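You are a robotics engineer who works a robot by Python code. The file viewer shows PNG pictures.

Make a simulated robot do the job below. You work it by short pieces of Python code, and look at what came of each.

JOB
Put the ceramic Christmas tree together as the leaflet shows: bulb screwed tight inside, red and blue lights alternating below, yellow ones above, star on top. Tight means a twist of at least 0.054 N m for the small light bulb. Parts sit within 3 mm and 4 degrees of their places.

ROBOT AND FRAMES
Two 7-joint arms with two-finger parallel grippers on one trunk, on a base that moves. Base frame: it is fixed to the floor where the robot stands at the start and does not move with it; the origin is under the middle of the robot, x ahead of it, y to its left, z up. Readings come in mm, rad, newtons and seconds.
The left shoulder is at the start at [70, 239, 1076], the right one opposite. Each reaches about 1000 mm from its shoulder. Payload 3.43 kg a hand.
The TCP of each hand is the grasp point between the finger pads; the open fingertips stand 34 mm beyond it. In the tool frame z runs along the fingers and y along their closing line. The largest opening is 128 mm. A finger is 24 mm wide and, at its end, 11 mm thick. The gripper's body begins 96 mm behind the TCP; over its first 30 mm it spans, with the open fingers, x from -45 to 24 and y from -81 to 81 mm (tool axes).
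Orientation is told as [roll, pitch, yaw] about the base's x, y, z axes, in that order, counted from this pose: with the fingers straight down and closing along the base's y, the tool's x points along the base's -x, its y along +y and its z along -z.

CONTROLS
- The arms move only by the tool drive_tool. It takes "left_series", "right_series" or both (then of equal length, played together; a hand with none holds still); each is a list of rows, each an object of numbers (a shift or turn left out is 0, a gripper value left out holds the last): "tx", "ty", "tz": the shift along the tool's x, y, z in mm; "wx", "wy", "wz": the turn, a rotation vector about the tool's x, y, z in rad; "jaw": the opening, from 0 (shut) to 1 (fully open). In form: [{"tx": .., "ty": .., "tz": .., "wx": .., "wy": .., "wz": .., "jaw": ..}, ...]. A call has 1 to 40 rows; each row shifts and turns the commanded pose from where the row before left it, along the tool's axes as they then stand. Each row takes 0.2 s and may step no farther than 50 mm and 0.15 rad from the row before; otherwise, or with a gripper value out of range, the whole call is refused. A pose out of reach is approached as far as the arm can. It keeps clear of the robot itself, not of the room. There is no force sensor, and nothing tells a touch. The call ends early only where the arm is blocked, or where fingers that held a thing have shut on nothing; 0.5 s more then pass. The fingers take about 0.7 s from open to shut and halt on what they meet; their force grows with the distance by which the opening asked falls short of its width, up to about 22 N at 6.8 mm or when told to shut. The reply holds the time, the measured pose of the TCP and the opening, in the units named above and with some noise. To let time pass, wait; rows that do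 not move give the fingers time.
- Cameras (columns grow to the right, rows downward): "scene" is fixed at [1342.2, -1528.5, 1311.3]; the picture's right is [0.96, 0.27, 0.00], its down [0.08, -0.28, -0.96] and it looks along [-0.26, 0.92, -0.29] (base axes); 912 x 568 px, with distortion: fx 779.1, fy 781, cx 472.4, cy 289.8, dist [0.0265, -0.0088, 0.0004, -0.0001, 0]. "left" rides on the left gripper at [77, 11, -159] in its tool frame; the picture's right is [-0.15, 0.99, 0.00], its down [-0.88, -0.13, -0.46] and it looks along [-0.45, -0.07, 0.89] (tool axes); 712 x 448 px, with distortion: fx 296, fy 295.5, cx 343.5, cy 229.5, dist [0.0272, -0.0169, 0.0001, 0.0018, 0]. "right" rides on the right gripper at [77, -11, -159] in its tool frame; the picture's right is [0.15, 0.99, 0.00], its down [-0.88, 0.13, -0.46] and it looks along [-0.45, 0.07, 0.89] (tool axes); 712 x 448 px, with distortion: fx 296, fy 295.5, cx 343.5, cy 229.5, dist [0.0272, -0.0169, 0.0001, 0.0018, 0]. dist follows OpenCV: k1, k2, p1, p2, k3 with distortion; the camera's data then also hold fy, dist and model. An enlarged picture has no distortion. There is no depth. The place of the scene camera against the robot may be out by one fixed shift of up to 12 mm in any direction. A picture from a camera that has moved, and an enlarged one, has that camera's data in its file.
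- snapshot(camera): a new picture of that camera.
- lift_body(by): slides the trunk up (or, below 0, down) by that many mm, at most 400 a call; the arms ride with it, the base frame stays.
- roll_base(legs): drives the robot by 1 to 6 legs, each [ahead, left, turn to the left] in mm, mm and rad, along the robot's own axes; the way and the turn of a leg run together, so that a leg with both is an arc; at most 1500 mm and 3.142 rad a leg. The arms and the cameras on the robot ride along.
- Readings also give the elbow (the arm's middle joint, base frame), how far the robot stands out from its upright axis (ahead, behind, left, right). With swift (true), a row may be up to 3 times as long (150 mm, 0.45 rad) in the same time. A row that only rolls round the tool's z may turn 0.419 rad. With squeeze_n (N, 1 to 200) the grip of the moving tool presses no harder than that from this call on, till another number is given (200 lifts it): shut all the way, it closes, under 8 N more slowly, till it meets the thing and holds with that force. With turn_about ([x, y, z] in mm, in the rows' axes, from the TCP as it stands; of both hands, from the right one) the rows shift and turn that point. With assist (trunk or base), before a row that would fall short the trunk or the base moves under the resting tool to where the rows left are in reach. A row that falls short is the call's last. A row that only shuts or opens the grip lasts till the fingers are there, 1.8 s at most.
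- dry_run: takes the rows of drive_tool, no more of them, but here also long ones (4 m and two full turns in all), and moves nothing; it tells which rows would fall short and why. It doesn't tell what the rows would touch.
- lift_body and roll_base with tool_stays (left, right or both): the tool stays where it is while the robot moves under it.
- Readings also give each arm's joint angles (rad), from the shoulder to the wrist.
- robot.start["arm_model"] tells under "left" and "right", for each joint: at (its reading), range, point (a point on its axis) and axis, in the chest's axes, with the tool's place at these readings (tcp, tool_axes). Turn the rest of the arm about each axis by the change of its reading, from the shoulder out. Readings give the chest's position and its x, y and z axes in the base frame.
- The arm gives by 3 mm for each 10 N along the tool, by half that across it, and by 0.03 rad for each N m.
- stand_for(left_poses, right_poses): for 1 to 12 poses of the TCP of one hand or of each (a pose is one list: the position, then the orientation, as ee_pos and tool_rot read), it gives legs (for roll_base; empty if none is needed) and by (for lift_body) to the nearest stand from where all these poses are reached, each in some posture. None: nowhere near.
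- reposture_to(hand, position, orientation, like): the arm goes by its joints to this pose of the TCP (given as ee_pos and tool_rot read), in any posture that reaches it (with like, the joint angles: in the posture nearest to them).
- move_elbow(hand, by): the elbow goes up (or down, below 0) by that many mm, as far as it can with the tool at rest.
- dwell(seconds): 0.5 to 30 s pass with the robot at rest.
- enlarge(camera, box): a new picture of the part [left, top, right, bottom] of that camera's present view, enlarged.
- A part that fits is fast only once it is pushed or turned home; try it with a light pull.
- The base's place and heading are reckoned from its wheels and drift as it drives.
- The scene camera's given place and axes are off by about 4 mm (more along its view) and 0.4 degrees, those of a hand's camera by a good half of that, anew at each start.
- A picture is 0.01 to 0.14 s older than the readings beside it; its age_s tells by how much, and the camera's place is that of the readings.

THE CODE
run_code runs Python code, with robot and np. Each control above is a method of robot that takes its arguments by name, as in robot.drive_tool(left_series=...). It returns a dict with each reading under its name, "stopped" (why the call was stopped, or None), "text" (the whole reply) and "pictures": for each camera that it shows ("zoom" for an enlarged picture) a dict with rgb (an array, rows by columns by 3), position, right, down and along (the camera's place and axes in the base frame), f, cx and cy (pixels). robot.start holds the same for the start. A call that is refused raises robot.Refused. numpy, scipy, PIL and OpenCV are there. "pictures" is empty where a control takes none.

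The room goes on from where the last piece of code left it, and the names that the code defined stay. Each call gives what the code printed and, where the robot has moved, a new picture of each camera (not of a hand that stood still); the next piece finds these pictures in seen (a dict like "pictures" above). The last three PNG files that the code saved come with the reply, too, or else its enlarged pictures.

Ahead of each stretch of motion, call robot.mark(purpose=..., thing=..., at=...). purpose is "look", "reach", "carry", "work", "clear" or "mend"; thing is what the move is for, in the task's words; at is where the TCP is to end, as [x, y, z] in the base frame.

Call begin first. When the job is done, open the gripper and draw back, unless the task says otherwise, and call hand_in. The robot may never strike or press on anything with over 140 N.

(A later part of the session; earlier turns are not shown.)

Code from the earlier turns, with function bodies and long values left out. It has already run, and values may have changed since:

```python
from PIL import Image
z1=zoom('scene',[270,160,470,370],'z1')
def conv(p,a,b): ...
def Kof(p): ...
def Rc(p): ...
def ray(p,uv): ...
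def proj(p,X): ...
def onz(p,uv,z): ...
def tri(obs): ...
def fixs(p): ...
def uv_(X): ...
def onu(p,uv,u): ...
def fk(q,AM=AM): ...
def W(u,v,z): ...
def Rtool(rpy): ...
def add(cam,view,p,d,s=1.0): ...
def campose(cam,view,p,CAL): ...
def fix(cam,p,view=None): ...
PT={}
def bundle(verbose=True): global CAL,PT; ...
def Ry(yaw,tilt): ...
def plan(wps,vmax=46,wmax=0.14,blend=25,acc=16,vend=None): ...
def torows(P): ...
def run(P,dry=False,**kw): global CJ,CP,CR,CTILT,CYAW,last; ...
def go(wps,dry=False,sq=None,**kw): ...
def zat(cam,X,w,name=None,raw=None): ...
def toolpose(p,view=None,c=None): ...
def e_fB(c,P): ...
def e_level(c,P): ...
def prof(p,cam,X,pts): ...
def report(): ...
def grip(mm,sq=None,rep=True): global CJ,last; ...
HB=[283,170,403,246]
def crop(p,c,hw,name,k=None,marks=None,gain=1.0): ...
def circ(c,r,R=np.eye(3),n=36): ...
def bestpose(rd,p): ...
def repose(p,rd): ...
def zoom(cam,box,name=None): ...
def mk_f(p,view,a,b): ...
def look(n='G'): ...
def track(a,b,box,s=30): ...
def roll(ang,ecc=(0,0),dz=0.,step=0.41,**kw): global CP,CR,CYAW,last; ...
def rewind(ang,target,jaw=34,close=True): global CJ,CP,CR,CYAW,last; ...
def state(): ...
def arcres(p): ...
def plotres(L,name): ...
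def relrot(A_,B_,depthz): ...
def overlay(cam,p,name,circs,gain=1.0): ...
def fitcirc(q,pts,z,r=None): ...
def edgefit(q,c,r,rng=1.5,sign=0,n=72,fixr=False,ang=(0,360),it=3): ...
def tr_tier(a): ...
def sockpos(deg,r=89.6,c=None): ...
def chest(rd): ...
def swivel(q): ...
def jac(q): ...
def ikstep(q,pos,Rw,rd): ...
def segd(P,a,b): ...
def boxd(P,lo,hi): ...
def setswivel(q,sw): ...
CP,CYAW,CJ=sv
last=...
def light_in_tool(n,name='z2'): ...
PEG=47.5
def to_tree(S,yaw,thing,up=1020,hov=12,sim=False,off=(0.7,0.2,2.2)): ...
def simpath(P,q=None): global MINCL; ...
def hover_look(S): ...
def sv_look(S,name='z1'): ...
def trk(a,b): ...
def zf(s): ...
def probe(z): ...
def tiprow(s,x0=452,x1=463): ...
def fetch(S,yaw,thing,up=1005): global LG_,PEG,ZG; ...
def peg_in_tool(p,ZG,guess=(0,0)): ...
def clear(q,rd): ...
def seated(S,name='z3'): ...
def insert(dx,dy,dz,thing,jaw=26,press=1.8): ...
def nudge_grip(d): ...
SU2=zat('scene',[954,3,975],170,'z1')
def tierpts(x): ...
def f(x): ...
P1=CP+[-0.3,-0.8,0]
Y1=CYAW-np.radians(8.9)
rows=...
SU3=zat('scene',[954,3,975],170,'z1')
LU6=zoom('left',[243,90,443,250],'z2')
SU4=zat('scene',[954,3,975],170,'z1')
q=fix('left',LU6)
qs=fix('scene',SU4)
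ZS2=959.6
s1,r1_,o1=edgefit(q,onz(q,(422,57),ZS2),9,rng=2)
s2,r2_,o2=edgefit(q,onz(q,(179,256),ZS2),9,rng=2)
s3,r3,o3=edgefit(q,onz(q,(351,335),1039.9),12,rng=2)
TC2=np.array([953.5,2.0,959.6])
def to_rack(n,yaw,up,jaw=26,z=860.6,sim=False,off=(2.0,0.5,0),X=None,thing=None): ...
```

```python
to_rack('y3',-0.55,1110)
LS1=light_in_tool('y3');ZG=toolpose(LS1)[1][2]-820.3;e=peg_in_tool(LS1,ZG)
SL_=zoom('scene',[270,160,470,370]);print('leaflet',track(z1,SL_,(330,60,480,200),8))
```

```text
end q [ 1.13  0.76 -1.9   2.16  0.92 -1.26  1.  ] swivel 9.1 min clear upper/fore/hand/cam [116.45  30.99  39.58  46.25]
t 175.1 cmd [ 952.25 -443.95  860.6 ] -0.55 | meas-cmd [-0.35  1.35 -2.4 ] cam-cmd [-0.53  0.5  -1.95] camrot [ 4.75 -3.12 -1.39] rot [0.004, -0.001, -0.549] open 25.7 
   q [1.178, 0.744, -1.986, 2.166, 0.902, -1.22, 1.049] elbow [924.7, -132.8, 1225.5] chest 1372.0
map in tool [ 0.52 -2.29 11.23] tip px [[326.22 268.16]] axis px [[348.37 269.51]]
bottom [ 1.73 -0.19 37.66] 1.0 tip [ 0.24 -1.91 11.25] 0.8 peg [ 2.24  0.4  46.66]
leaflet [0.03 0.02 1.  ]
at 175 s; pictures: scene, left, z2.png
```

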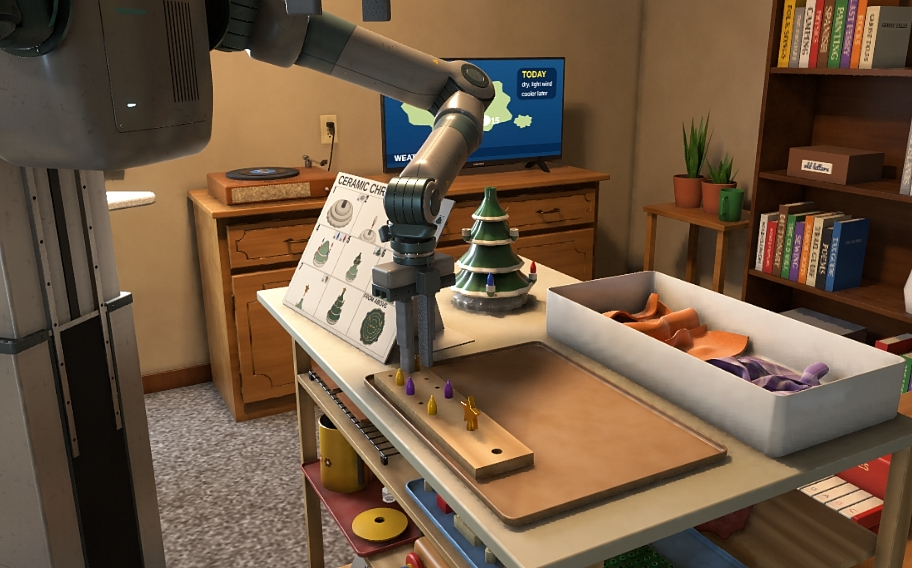

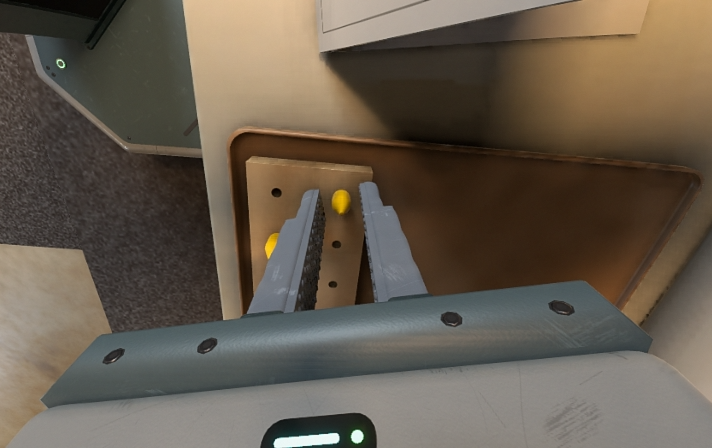

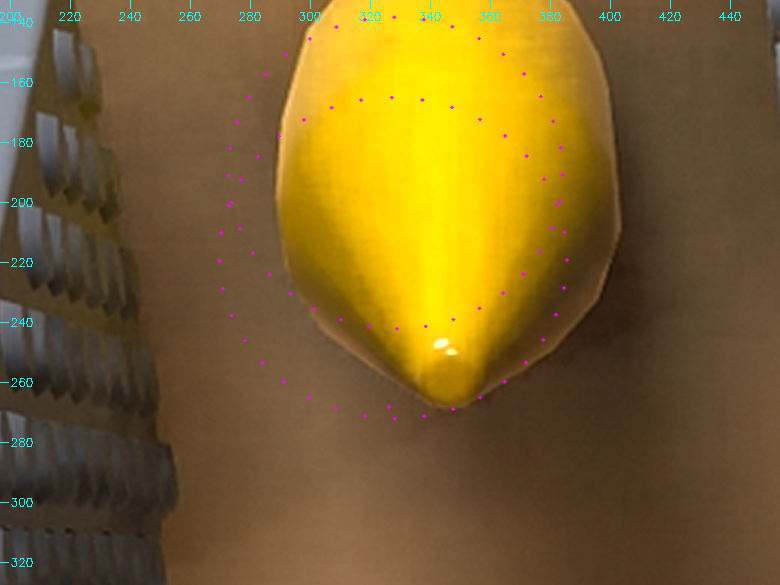

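```python
def to_tree(S,yaw,thing,up=1020,hov=12,sim=False,off=(0.2,0.4,2.2)):
    T=S+[0,0,PEG+hov]+np.array(off)-Rtool([0,0,yaw])@[EIN[0],EIN[1],0];p=CP.copy();wp=[]
    if p[2]<900: wp.append(([p[0],p[1],p[2]+65],None,None))
    wp+=[([max(p[0]+25,1020),p[1],990],None,None),([1125,-290,(990+up)/2],CYAW*0.6+yaw*0.4,None),([1075,-115,up],CYAW*0.2+yaw*0.8,None),([T[0],T[1],max(up-10,T[2]+60)],yaw,None),(T,yaw,None)]
    P=plan(wp,blend=45,acc=8);q=simpath(P)
    if not sim:
        assert MINCL>15
        robot.mark(purpose='carry',thing=thing,at=(S+[0,0,PEG-11.5]).tolist());run(P)
    return P
def peg_in_tool(p,ZG,guess=(0,0)):
    q=fix('left',p);R,t=toolpose(p);a0=np.degrees(CYAW)+180
    cb,r_,ok=edgefit(q,t+R@[*guess,ZG],6.0,rng=1.3,ang=(a0-55,a0+55),fixr=True,n=30);b=R.T@(cb-t)
    ct,r2,ok2=edgefit(q,t+R@[b[0]-0.4,b[1]+0.3,ZG-26.4],1.2,rng=0.8,ang=(a0+180-60,a0+180+60),fixr=True,n=20)
    tp=R.T@(ct-t);e=b+(b-tp)*9/26.4;print('bottom',b,ok,'tip',tp,ok2,'peg',e);return e
EIN=(1.4,-0.1)
S=sockpos(-15.2,56,TC2)
LR1,SR1,cS,R,t=fetch(S,np.radians(-15),'yellow light',up=1090)
e=peg_in_tool(LR1,ZG,EIN);print('shift',R.T@(cS-t)-e)
```

```text
t 175.7 cmd [ 952.25 -443.95  860.6 ] -0.55 | meas-cmd [-1.95 -0.15 -3.1 ] cam-cmd [-1.    1.02 -2.31] camrot [ 4.85 -2.07 -1.33] rot [0.004, 0.001, -0.549] open 11.5 
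   q [1.178, 0.745, -1.986, 2.166, 0.902, -1.22, 1.047] elbow [928.8, -134.0, 1226.8] chest 1372.0
end q [ 1.58  1.49 -1.88  1.69  1.53 -1.27 -0.07] swivel 13.0 min clear upper/fore/hand/cam [133.33  40.94  40.58  49.87]
t 181.0 cmd [1009.12  -12.55 1022.35] -0.262 | meas-cmd [-1.52 -0.45 -2.85] cam-cmd [-0.37 -1.   -0.36] camrot [-4.42 -3.45 -4.03] rot [0.0, -0.003, -0.267] open 11.5 
   q [1.515, 1.503, -1.822, 1.71, 1.524, -1.26, -0.063] elbow [682.3, 19.7, 1358.4] chest 1373.2
outer [1007.25  -12.62  959.6 ] 0.9 in tool [ 0.98  0.44 60.17] | chamfer [1007.26  -12.59  959.6 ] 5.18 0.925 in tool [ 0.97  0.46 60.17]
shoulder in tool z 37.04637297112765
bottom [ 1.37  0.04 37.05] 1.0 tip [ 1.03  0.18 10.65] 1.0 peg [ 1.48 -0.01 46.05]
shift [-0.51  0.47 14.12]
at 181 s; pictures: scene, left, z2.png, z1.png, z3.png
```

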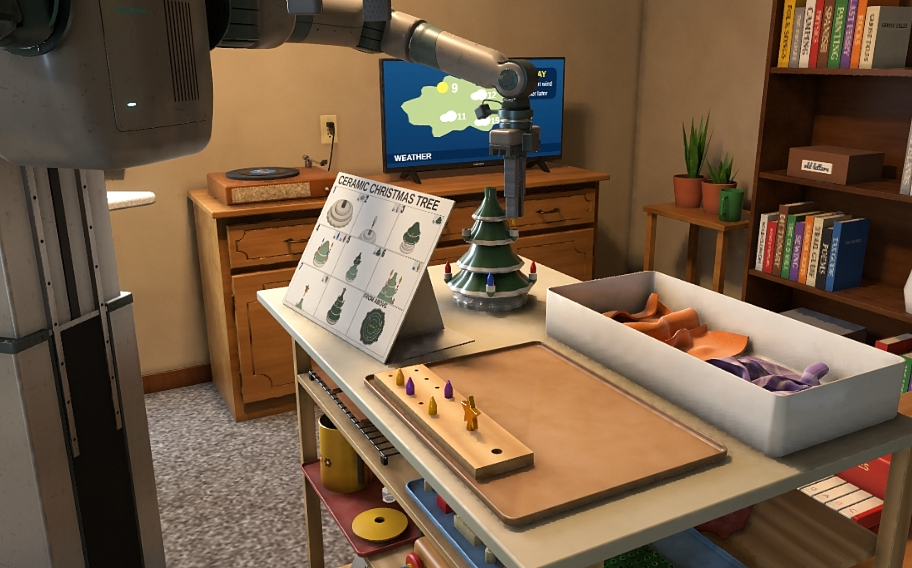

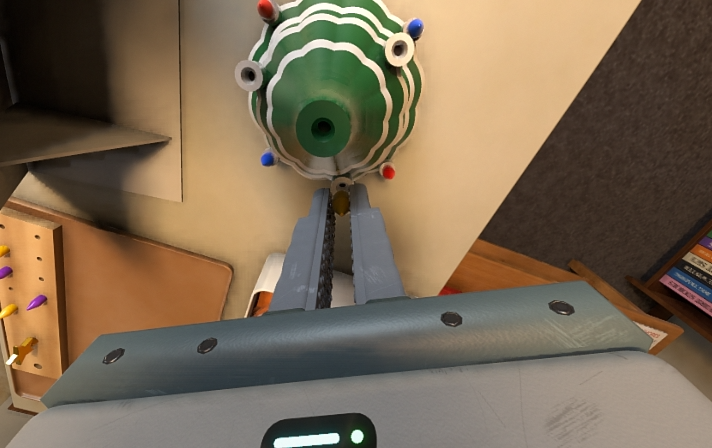

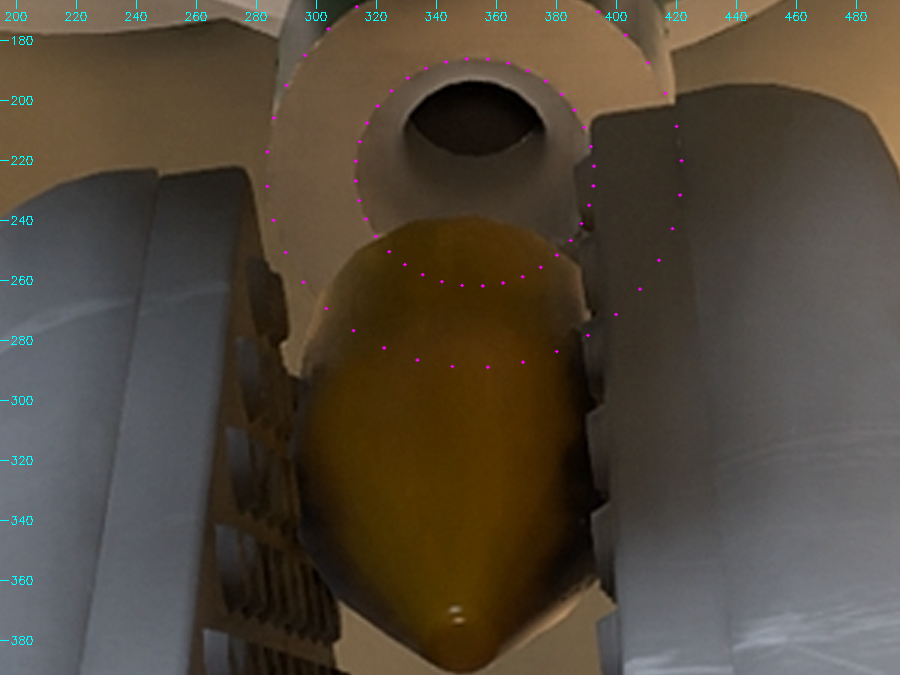

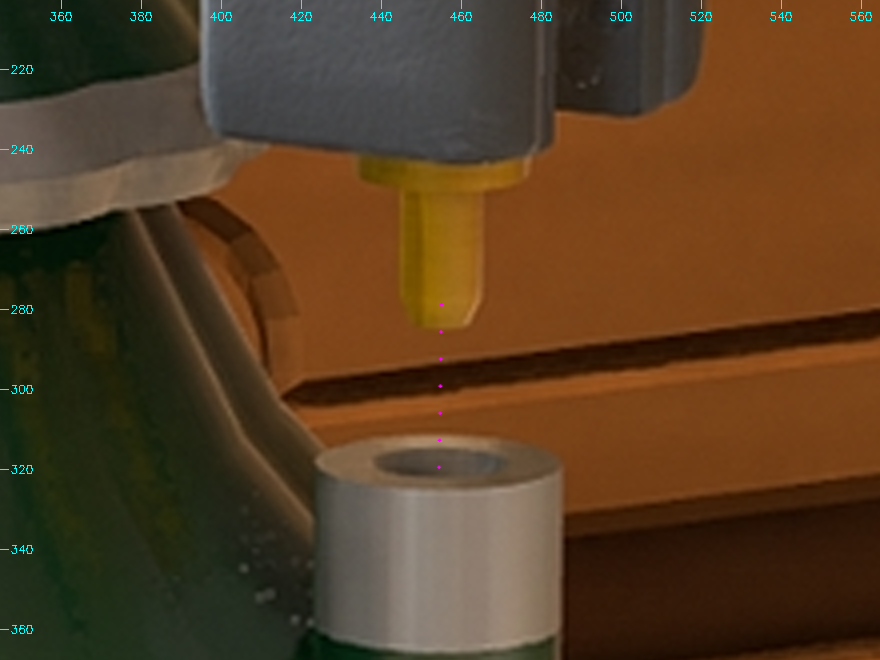

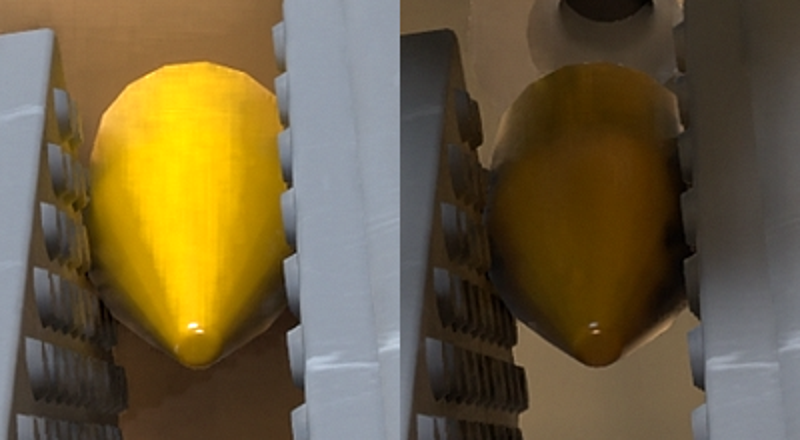

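```python
insert(0.1,0.45,21.5,'yellow light',press=0.0)
```

```text
t 182.5 cmd [1009.14  -12.09 1000.85] -0.262 | meas-cmd [-0.54 -1.61 -1.55] cam-cmd [-0.03 -0.16 -0.33] camrot [-4.06 -2.68 -4.81] rot [0.0, -0.003, -0.267] open 11.5 
   q [1.475, 1.484, -1.838, 1.689, 1.518, -1.206, -0.063] elbow [688.0, 21.2, 1354.9] chest 1373.3
shoulder above socket 2.61
t 183.3 cmd [1009.14  -12.09 1000.85] -0.262 | meas-cmd [-1.44 -0.81 -3.45] cam-cmd [-0.62 -0.2  -2.17] camrot [-3.08 -1.14 -6.17] rot [-0.001, -0.002, -0.267] open 25.4 
   q [1.473, 1.485, -1.838, 1.689, 1.518, -1.204, -0.063] elbow [688.7, 16.1, 1355.4] chest 1373.2
socket [ 0.42  0.17 37.77] 0.95
bottom [ 0.21  0.02 37.77] 1.0 tip [-0.32  0.02 11.37] 1.0 peg [ 0.39  0.02 46.77]
off 0.15079217224763777
at 183 s; pictures: scene, left, z1.png, z2.png
```

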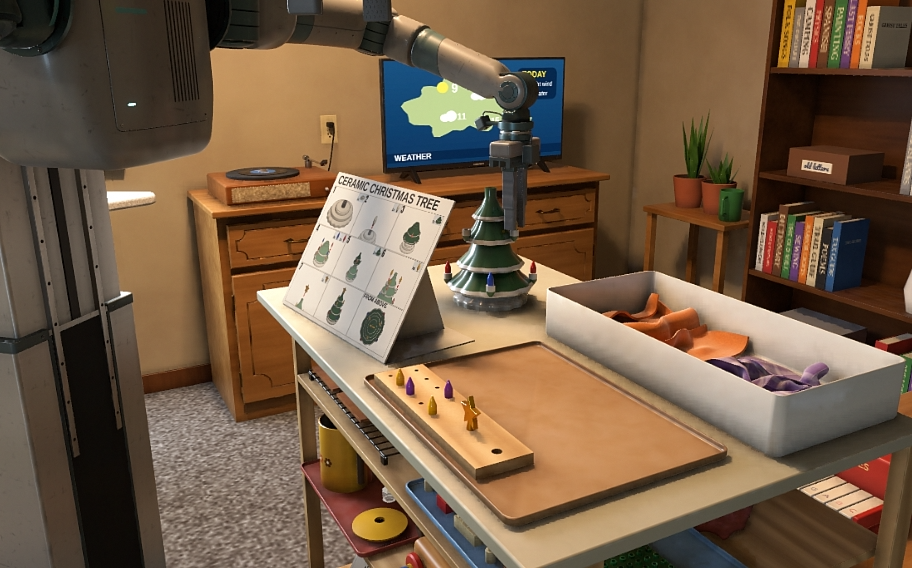

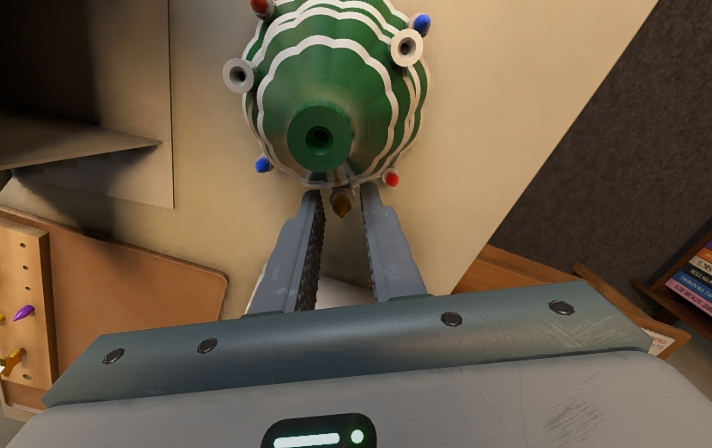

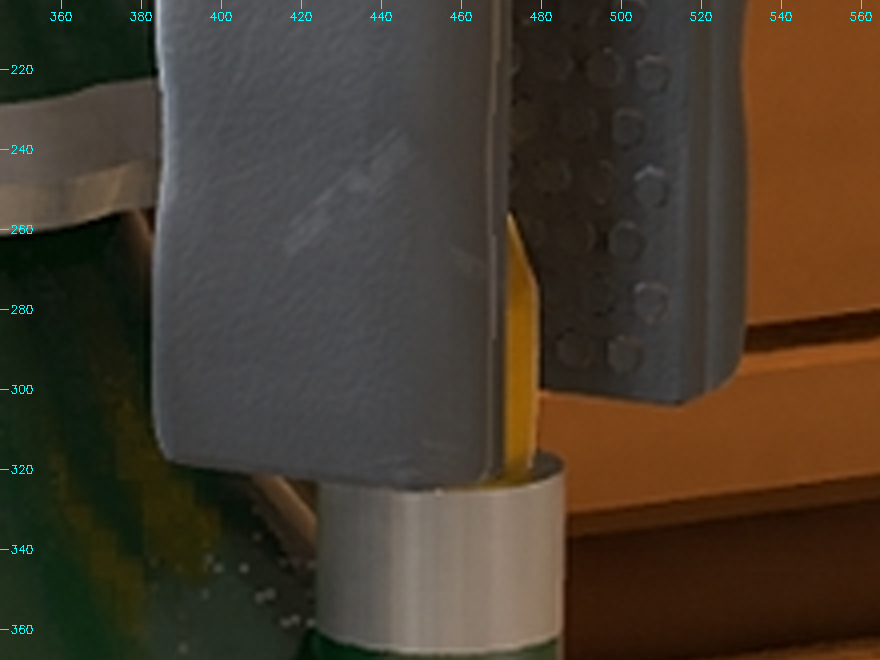

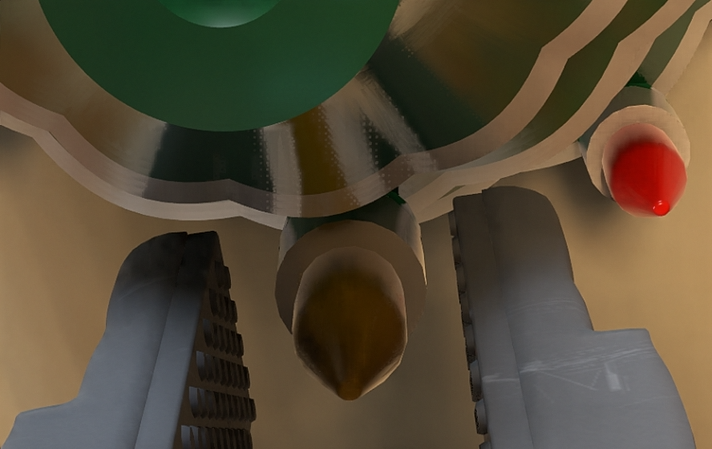

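```python
to_rack('y1',-0.3,1080)
LS1=light_in_tool('y1');ZG=toolpose(LS1)[1][2]-820.3;e=peg_in_tool(LS1,ZG)
SU5=zat('scene',[954,3,975],170,'z1')
```

```text
end q [ 1.15  0.61 -1.93  2.14  0.93 -1.29  1.38] swivel 6.3 min clear upper/fore/hand/cam [101.04  42.04  75.17  79.96]
t 188.4 cmd [ 946.83 -501.64  860.6 ] -0.3 | meas-cmd [-3.83 -0.76 -3.5 ] cam-cmd [-2.47 -0.92 -2.33] camrot [-3.21 -0.94  0.14] rot [-0.001, -0.002, -0.298] open 25.4 
   q [1.171, 0.597, -1.986, 2.152, 0.909, -1.264, 1.424] elbow [963.2, -190.0, 1213.0] chest 1371.1
map in tool [-1.32  0.75 10.33] tip px [[357.19 283.45]] axis px [[348.33 273.14]]
bottom [-0.19  1.66 36.74] 1.0 tip [-0.58  1.61 10.34] 0.65 peg [-0.05  1.68 45.74]
at 188 s; pictures: scene, left, z2.png, z1.png
```

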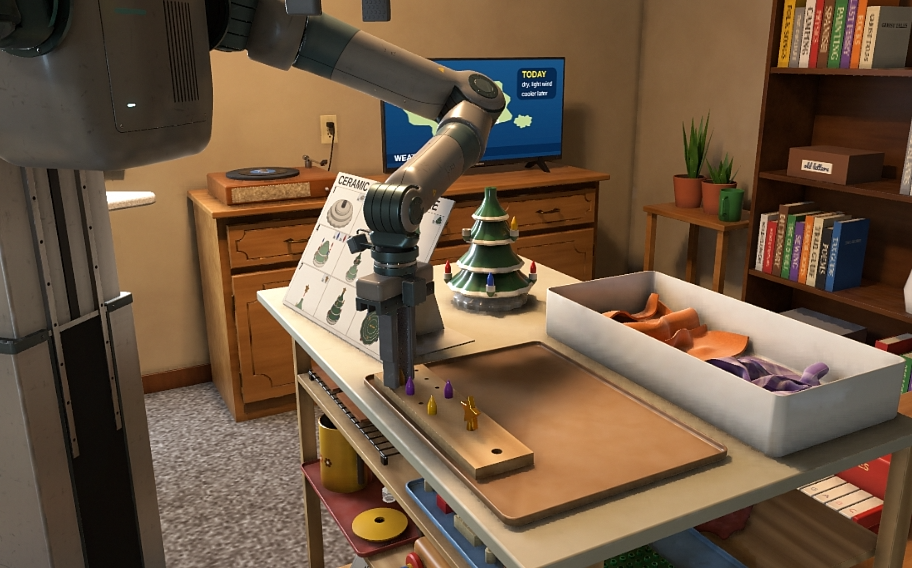

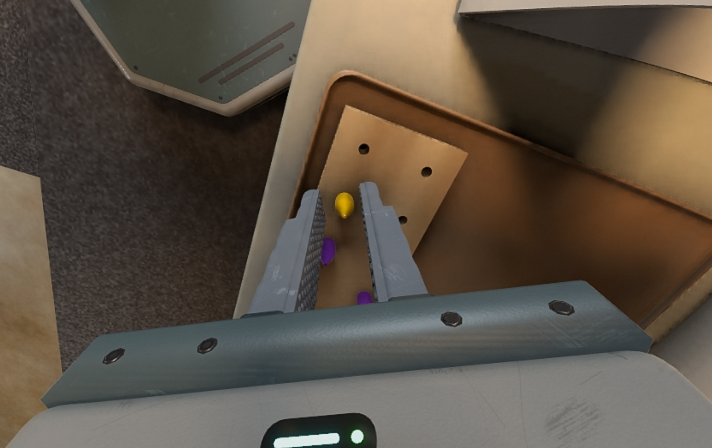

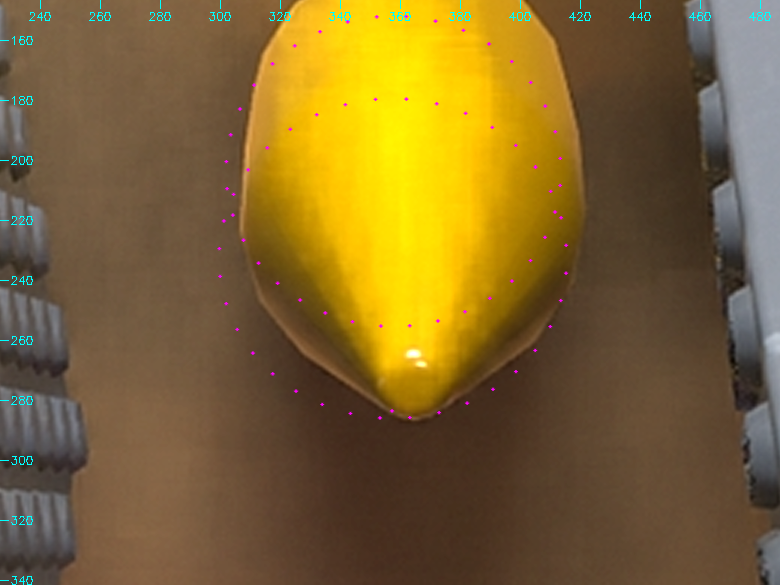

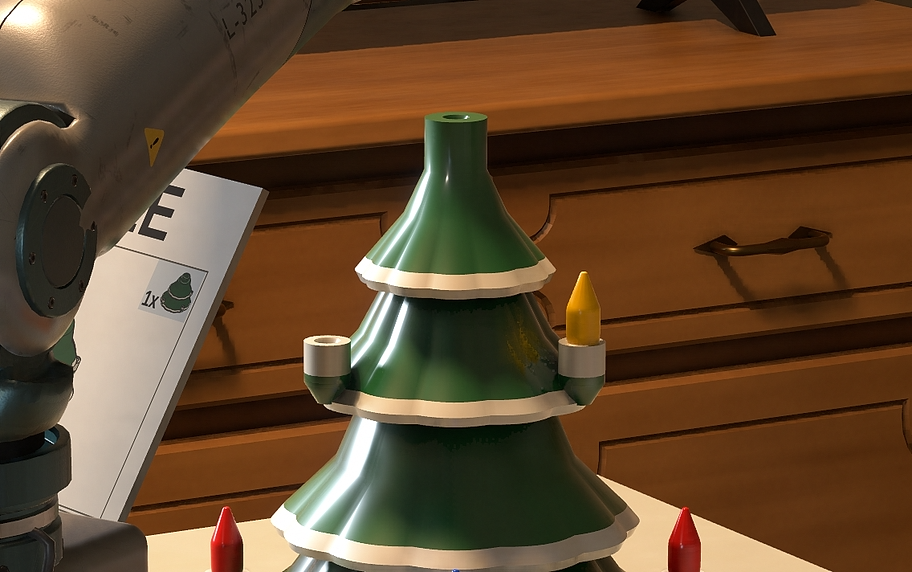

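```python
def fetch(S,yaw,thing,up=1005,nudge=None):
    global ZG,LG_,PEG,EIN
    if nudge is None: grip(0,200)
    else: nudge_grip(np.array(nudge,float))
    assert 10<last['left_opening']<13.5
    LG_=zoom('left',HB);ZG=toolpose(LG_)[1][2]-820.3;PEG=ZG+11.5
    EIN=np.clip(peg_in_tool(LG_,ZG)[:2],-1.5,1.5)
    to_tree(S,yaw,thing,up=up,off=(0.3,0.4,2.2))
    out=hover_look(S);b=zoom('left',HB)
    Image.fromarray(np.clip(np.hstack([LG_['rgb'][90:310,250:450],b['rgb'][90:310,250:450]])*1.2,0,255).astype(np.uint8)).resize((800,440),Image.BICUBIC).save('z3.png');print('shoulder in tool z',ZG)
    return out
TC2=np.array([953.7,2.1,959.6]);S=sockpos(224.9,56,TC2)
LR1,SR1,cS,R,t=fetch(S,np.radians(45),'yellow light',up=1115,nudge=(0.2,1.6,-0.5))
e=peg_in_tool(LR1,ZG,EIN);print('shift',R.T@(cS-t)-e)
```

```text
t 189.1 cmd [ 947.11 -500.05  861.1 ] -0.3 | meas-cmd [-2.51 -0.65 -3.4 ] cam-cmd [-1.45 -0.27 -3.99] camrot [-3.91  0.29 -9.04] rot [-0.003, -0.001, -0.307] open 11.7 
   q [1.175, 0.604, -1.99, 2.152, 0.911, -1.257, 1.408] elbow [961.1, -182.5, 1212.0] chest 1371.1
bottom [-0.77 -0.03 36.9 ] 1.0 tip [-0.86 -0.04 10.5 ] 1.0 peg [-0.74 -0.02 45.9 ]
end q [ 1.61  1.71 -1.92  1.98  1.44 -1.29  1.07] swivel 11.8 min clear upper/fore/hand/cam [115.52  52.61  75.84  96.3 ]
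t 195.1 cmd [ 913.79  -37.54 1022.2 ] 0.785 | meas-cmd [ 0.51  2.34 -1.9 ] cam-cmd [ 0.59  1.32 -2.19] camrot [-3.1  -4.14 -6.35] rot [-0.005, -0.001, 0.781] open 11.7 
   q [1.581, 1.712, -1.909, 1.986, 1.433, -1.264, 1.065] elbow [592.6, 21.8, 1358.1] chest 1372.1
outer [914.34 -35.72 959.6 ] 1.0 in tool [ 0.22  0.1  60.28] | chamfer [914.33 -35.72 959.6 ] 5.16 0.925 in tool [ 0.23  0.11 60.28]
shoulder in tool z 36.90304127953641
bottom [-0.71  0.01 36.9 ] 0.9333333333333333 tip [-1.16 -0.05 10.5 ] 1.0 peg [-0.56  0.03 45.9 ]
shift [ 0.79  0.09 14.38]
at 195 s; pictures: scene, left, z2.png, z1.png, z3.png
```

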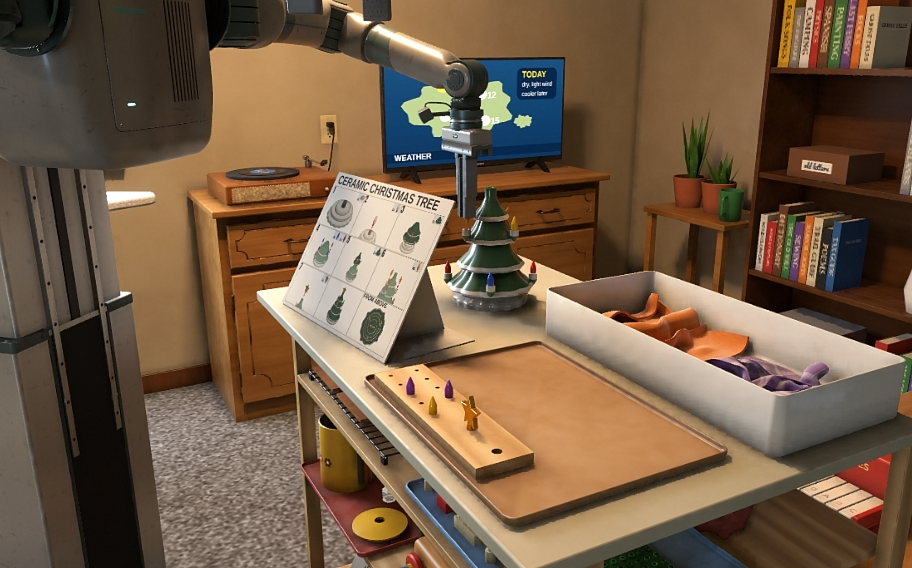

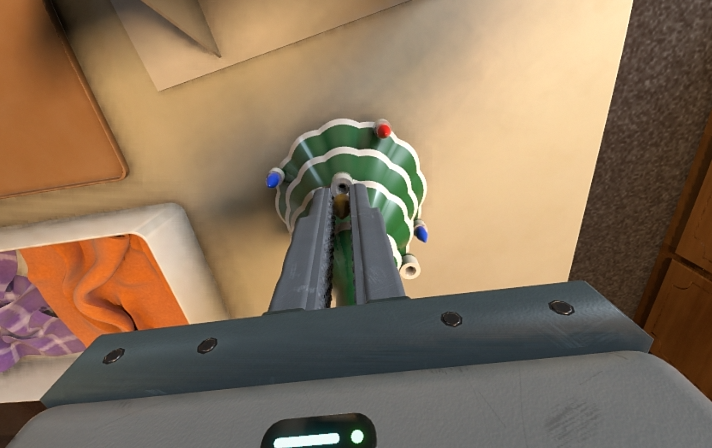

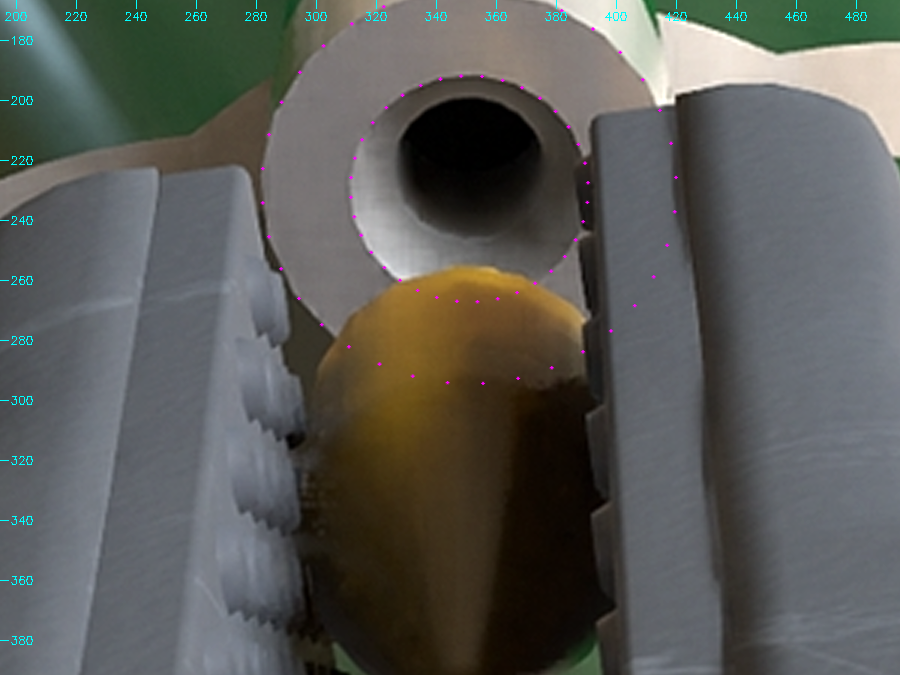

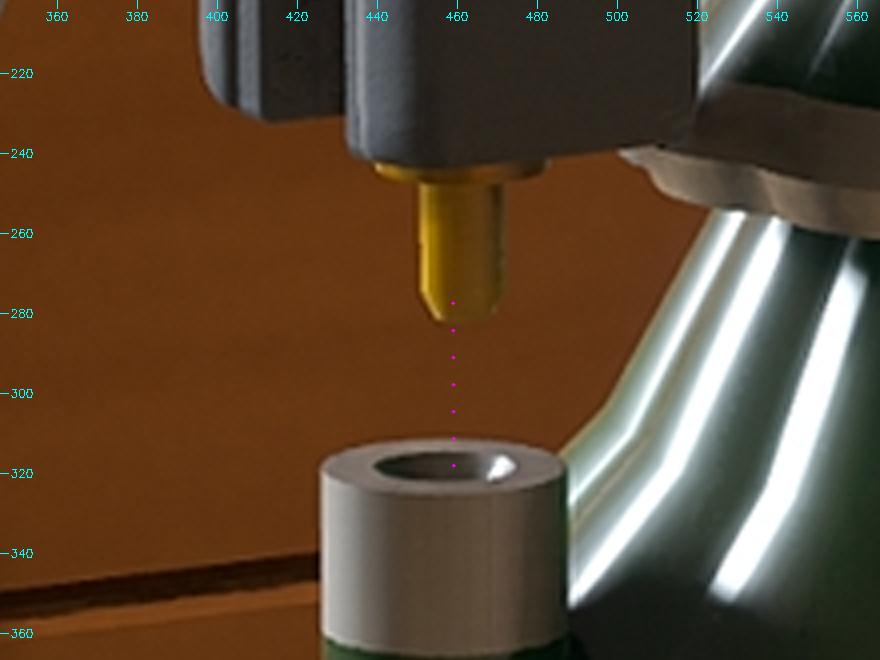

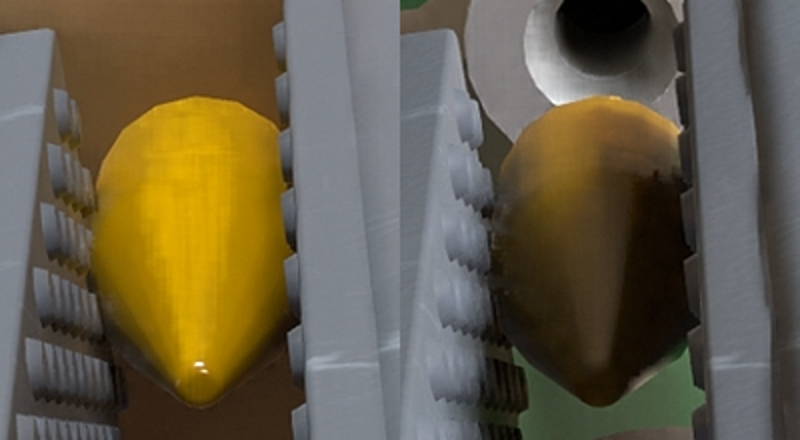

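```python
insert(1.35,0.1,22.4,'yellow light',press=0.0)
```

```text
t 196.7 cmd [912.77 -38.42 999.8 ] 0.785 | meas-cmd [-0.17  0.12 -0.8 ] cam-cmd [-1.33  0.83 -1.25] camrot [-3.3  -4.84 -5.33] rot [-0.005, -0.001, 0.781] open 11.7 
   q [1.545, 1.691, -1.943, 1.974, 1.41, -1.197, 1.079] elbow [598.2, 21.9, 1358.8] chest 1372.1
shoulder above socket 2.03
t 197.5 cmd [912.77 -38.42 999.8 ] 0.785 | meas-cmd [-1.47  0.62 -2.7 ] cam-cmd [-1.    1.71 -2.28] camrot [-2.54 -2.28 -6.08] rot [-0.005, 0.001, 0.781] open 25.6 
   q [1.543, 1.691, -1.944, 1.972, 1.41, -1.196, 1.079] elbow [598.2, 21.9, 1358.8] chest 1372.1
socket [-1.82 -0.02 37.26] 1.0
bottom [-1.39 -0.45 37.26] 1.0 tip [-1.91 -0.38 10.86] 1.0 peg [-1.21 -0.48 46.26]
off 0.7666668906358676
at 197 s; pictures: scene, left, z1.png, z2.png
```

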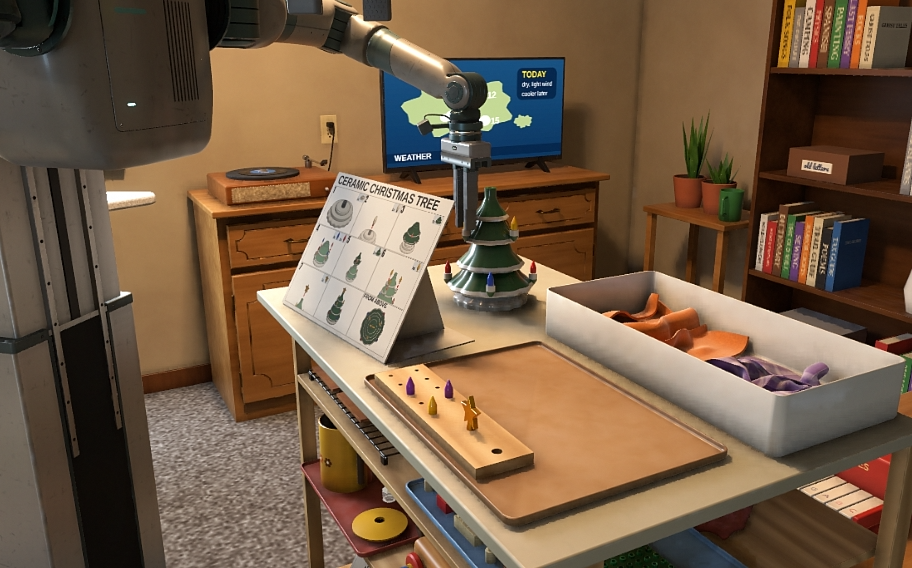

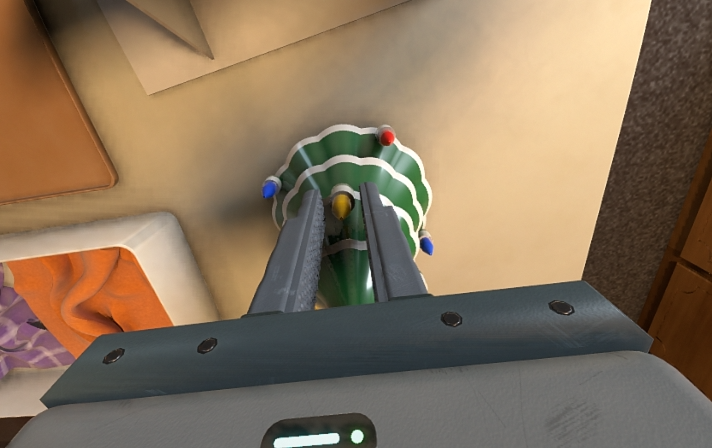

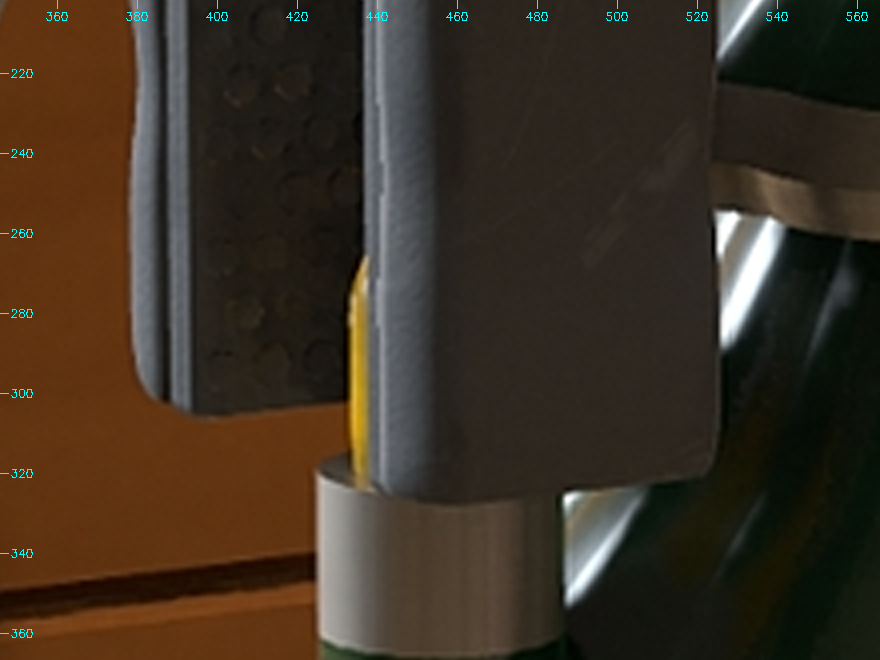

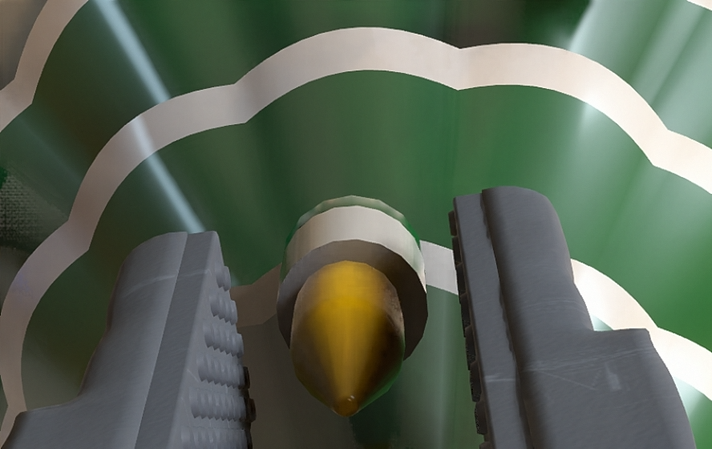

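```python
to_rack('y2',-0.3,1105)
LS1=light_in_tool('y2');ZG=toolpose(LS1)[1][2]-820.3;e=peg_in_tool(LS1,ZG)
SU6=zat('scene',[954,3,975],170,'z1');print(track(SU5,SU6,(360,100,550,300),10)*.39)
```

```text
end q [ 1.23  0.38 -1.92  1.86  1.11 -1.23  1.3 ] swivel 6.5 min clear upper/fore/hand/cam [101.22  85.31 107.12  93.33]
t 203.5 cmd [1026.81 -582.47  860.6 ] -0.3 | meas-cmd [-2.11  0.97 -1.3 ] cam-cmd [-0.49  0.91 -1.49] camrot [-4.94 -2.01 -0.15] rot [-0.003, -0.003, -0.301] open 25.6 
   q [1.241, 0.384, -1.95, 1.874, 1.091, -1.208, 1.328] elbow [1006.4, -270.2, 1226.3] chest 1371.4
map in tool [-0.11 -1.43 12.19] tip px [[335.25 268.63]] axis px [[348.42 265.83]]
bottom [-0.27  0.14 38.6 ] 1.0 tip [-0.78  0.36 12.2 ] 0.95 peg [-0.1   0.07 47.6 ]
[-0.37  0.04  0.38]
at 204 s; pictures: scene, left, z2.png, z1.png
```

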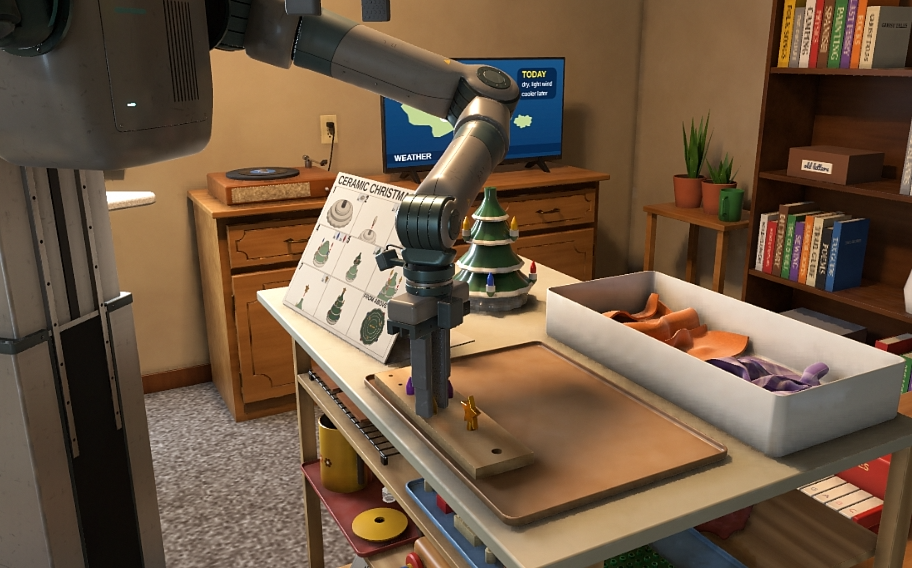

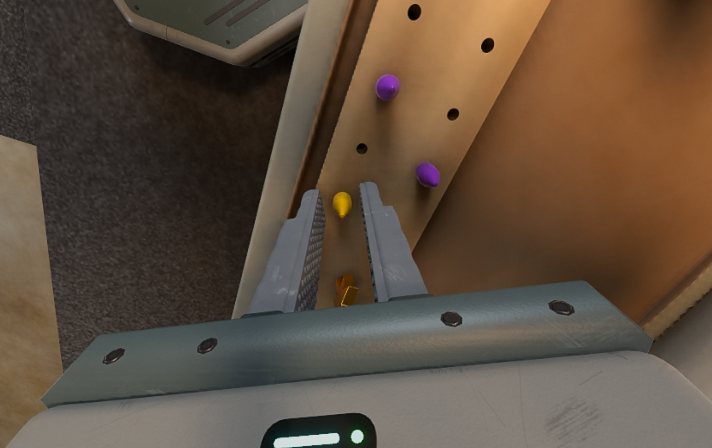

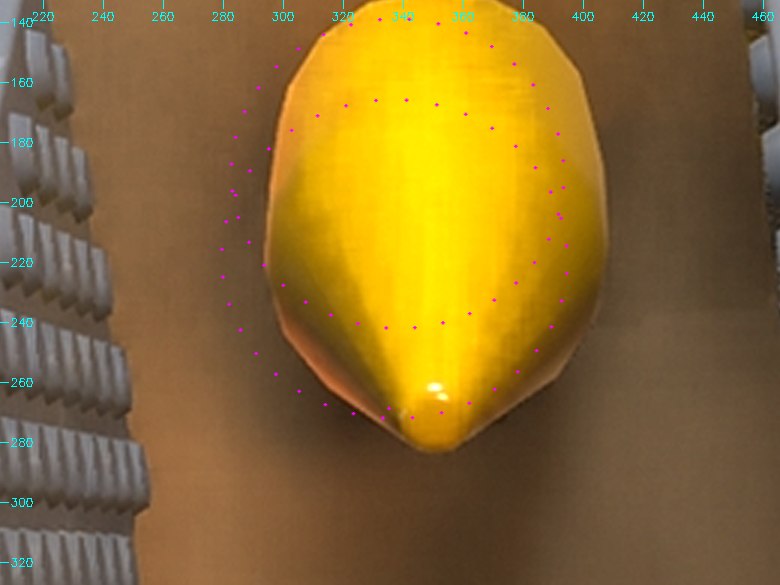

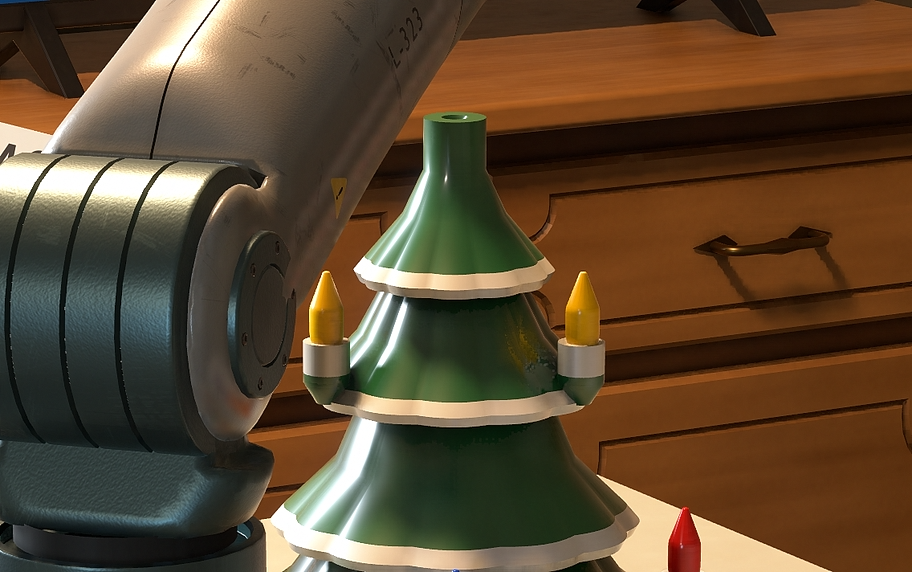

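```python
TC2=np.array([953.3,2.0,959.6]);S=sockpos(104.9,56,TC2)
LR1,SR1,cS,R,t=fetch(S,np.radians(-75),'yellow light',up=1138)
e=peg_in_tool(LR1,ZG,EIN);print('shift',R.T@(cS-t)-e)
```

```text
t 204.1 cmd [1026.81 -582.47  860.6 ] -0.3 | meas-cmd [-2.31  1.07 -1.4 ] cam-cmd [-0.58  1.03 -1.66] camrot [-4.21 -1.4  -0.03] rot [-0.003, -0.003, -0.301] open 11.7 
   q [1.241, 0.384, -1.95, 1.873, 1.091, -1.208, 1.328] elbow [1006.4, -270.2, 1226.3] chest 1371.5
bottom [-0.38 -0.07 38.49] 1.0 tip [-0.59 -0.06 12.09] 1.0 peg [-0.31 -0.07 47.49]
end q [ 1.71  1.66 -1.99  1.66  1.53 -1.29 -1.32] swivel 11.7 min clear upper/fore/hand/cam [111.75  94.94 109.25 109.65]
t 210.7 cmd [ 939.19   56.83 1023.78] -1.309 | meas-cmd [-0.59 -0.43 -2.78] cam-cmd [-0.91  0.33 -1.46] camrot [-2.78 -0.66  2.23] rot [0.001, -0.003, -1.306] open 11.7 
   q [1.653, 1.663, -1.951, 1.667, 1.536, -1.271, -1.309] elbow [613.4, 23.2, 1355.7] chest 1371.8
outer [938.31  55.78 959.6 ] 0.925 in tool [-0.54 -0.44 61.38] | chamfer [938.27  55.81 959.6 ] 5.13 0.975 in tool [-0.5  -0.47 61.38]
shoulder in tool z 38.484982609066265
bottom [-0.3  -0.07 38.48] 0.9666666666666667 tip [-0.9  -0.1  12.09] 1.0 peg [-0.09 -0.06 47.48]
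shift [-0.41 -0.4  13.9 ]
at 211 s; pictures: scene, left, z2.png, z1.png, z3.png
```

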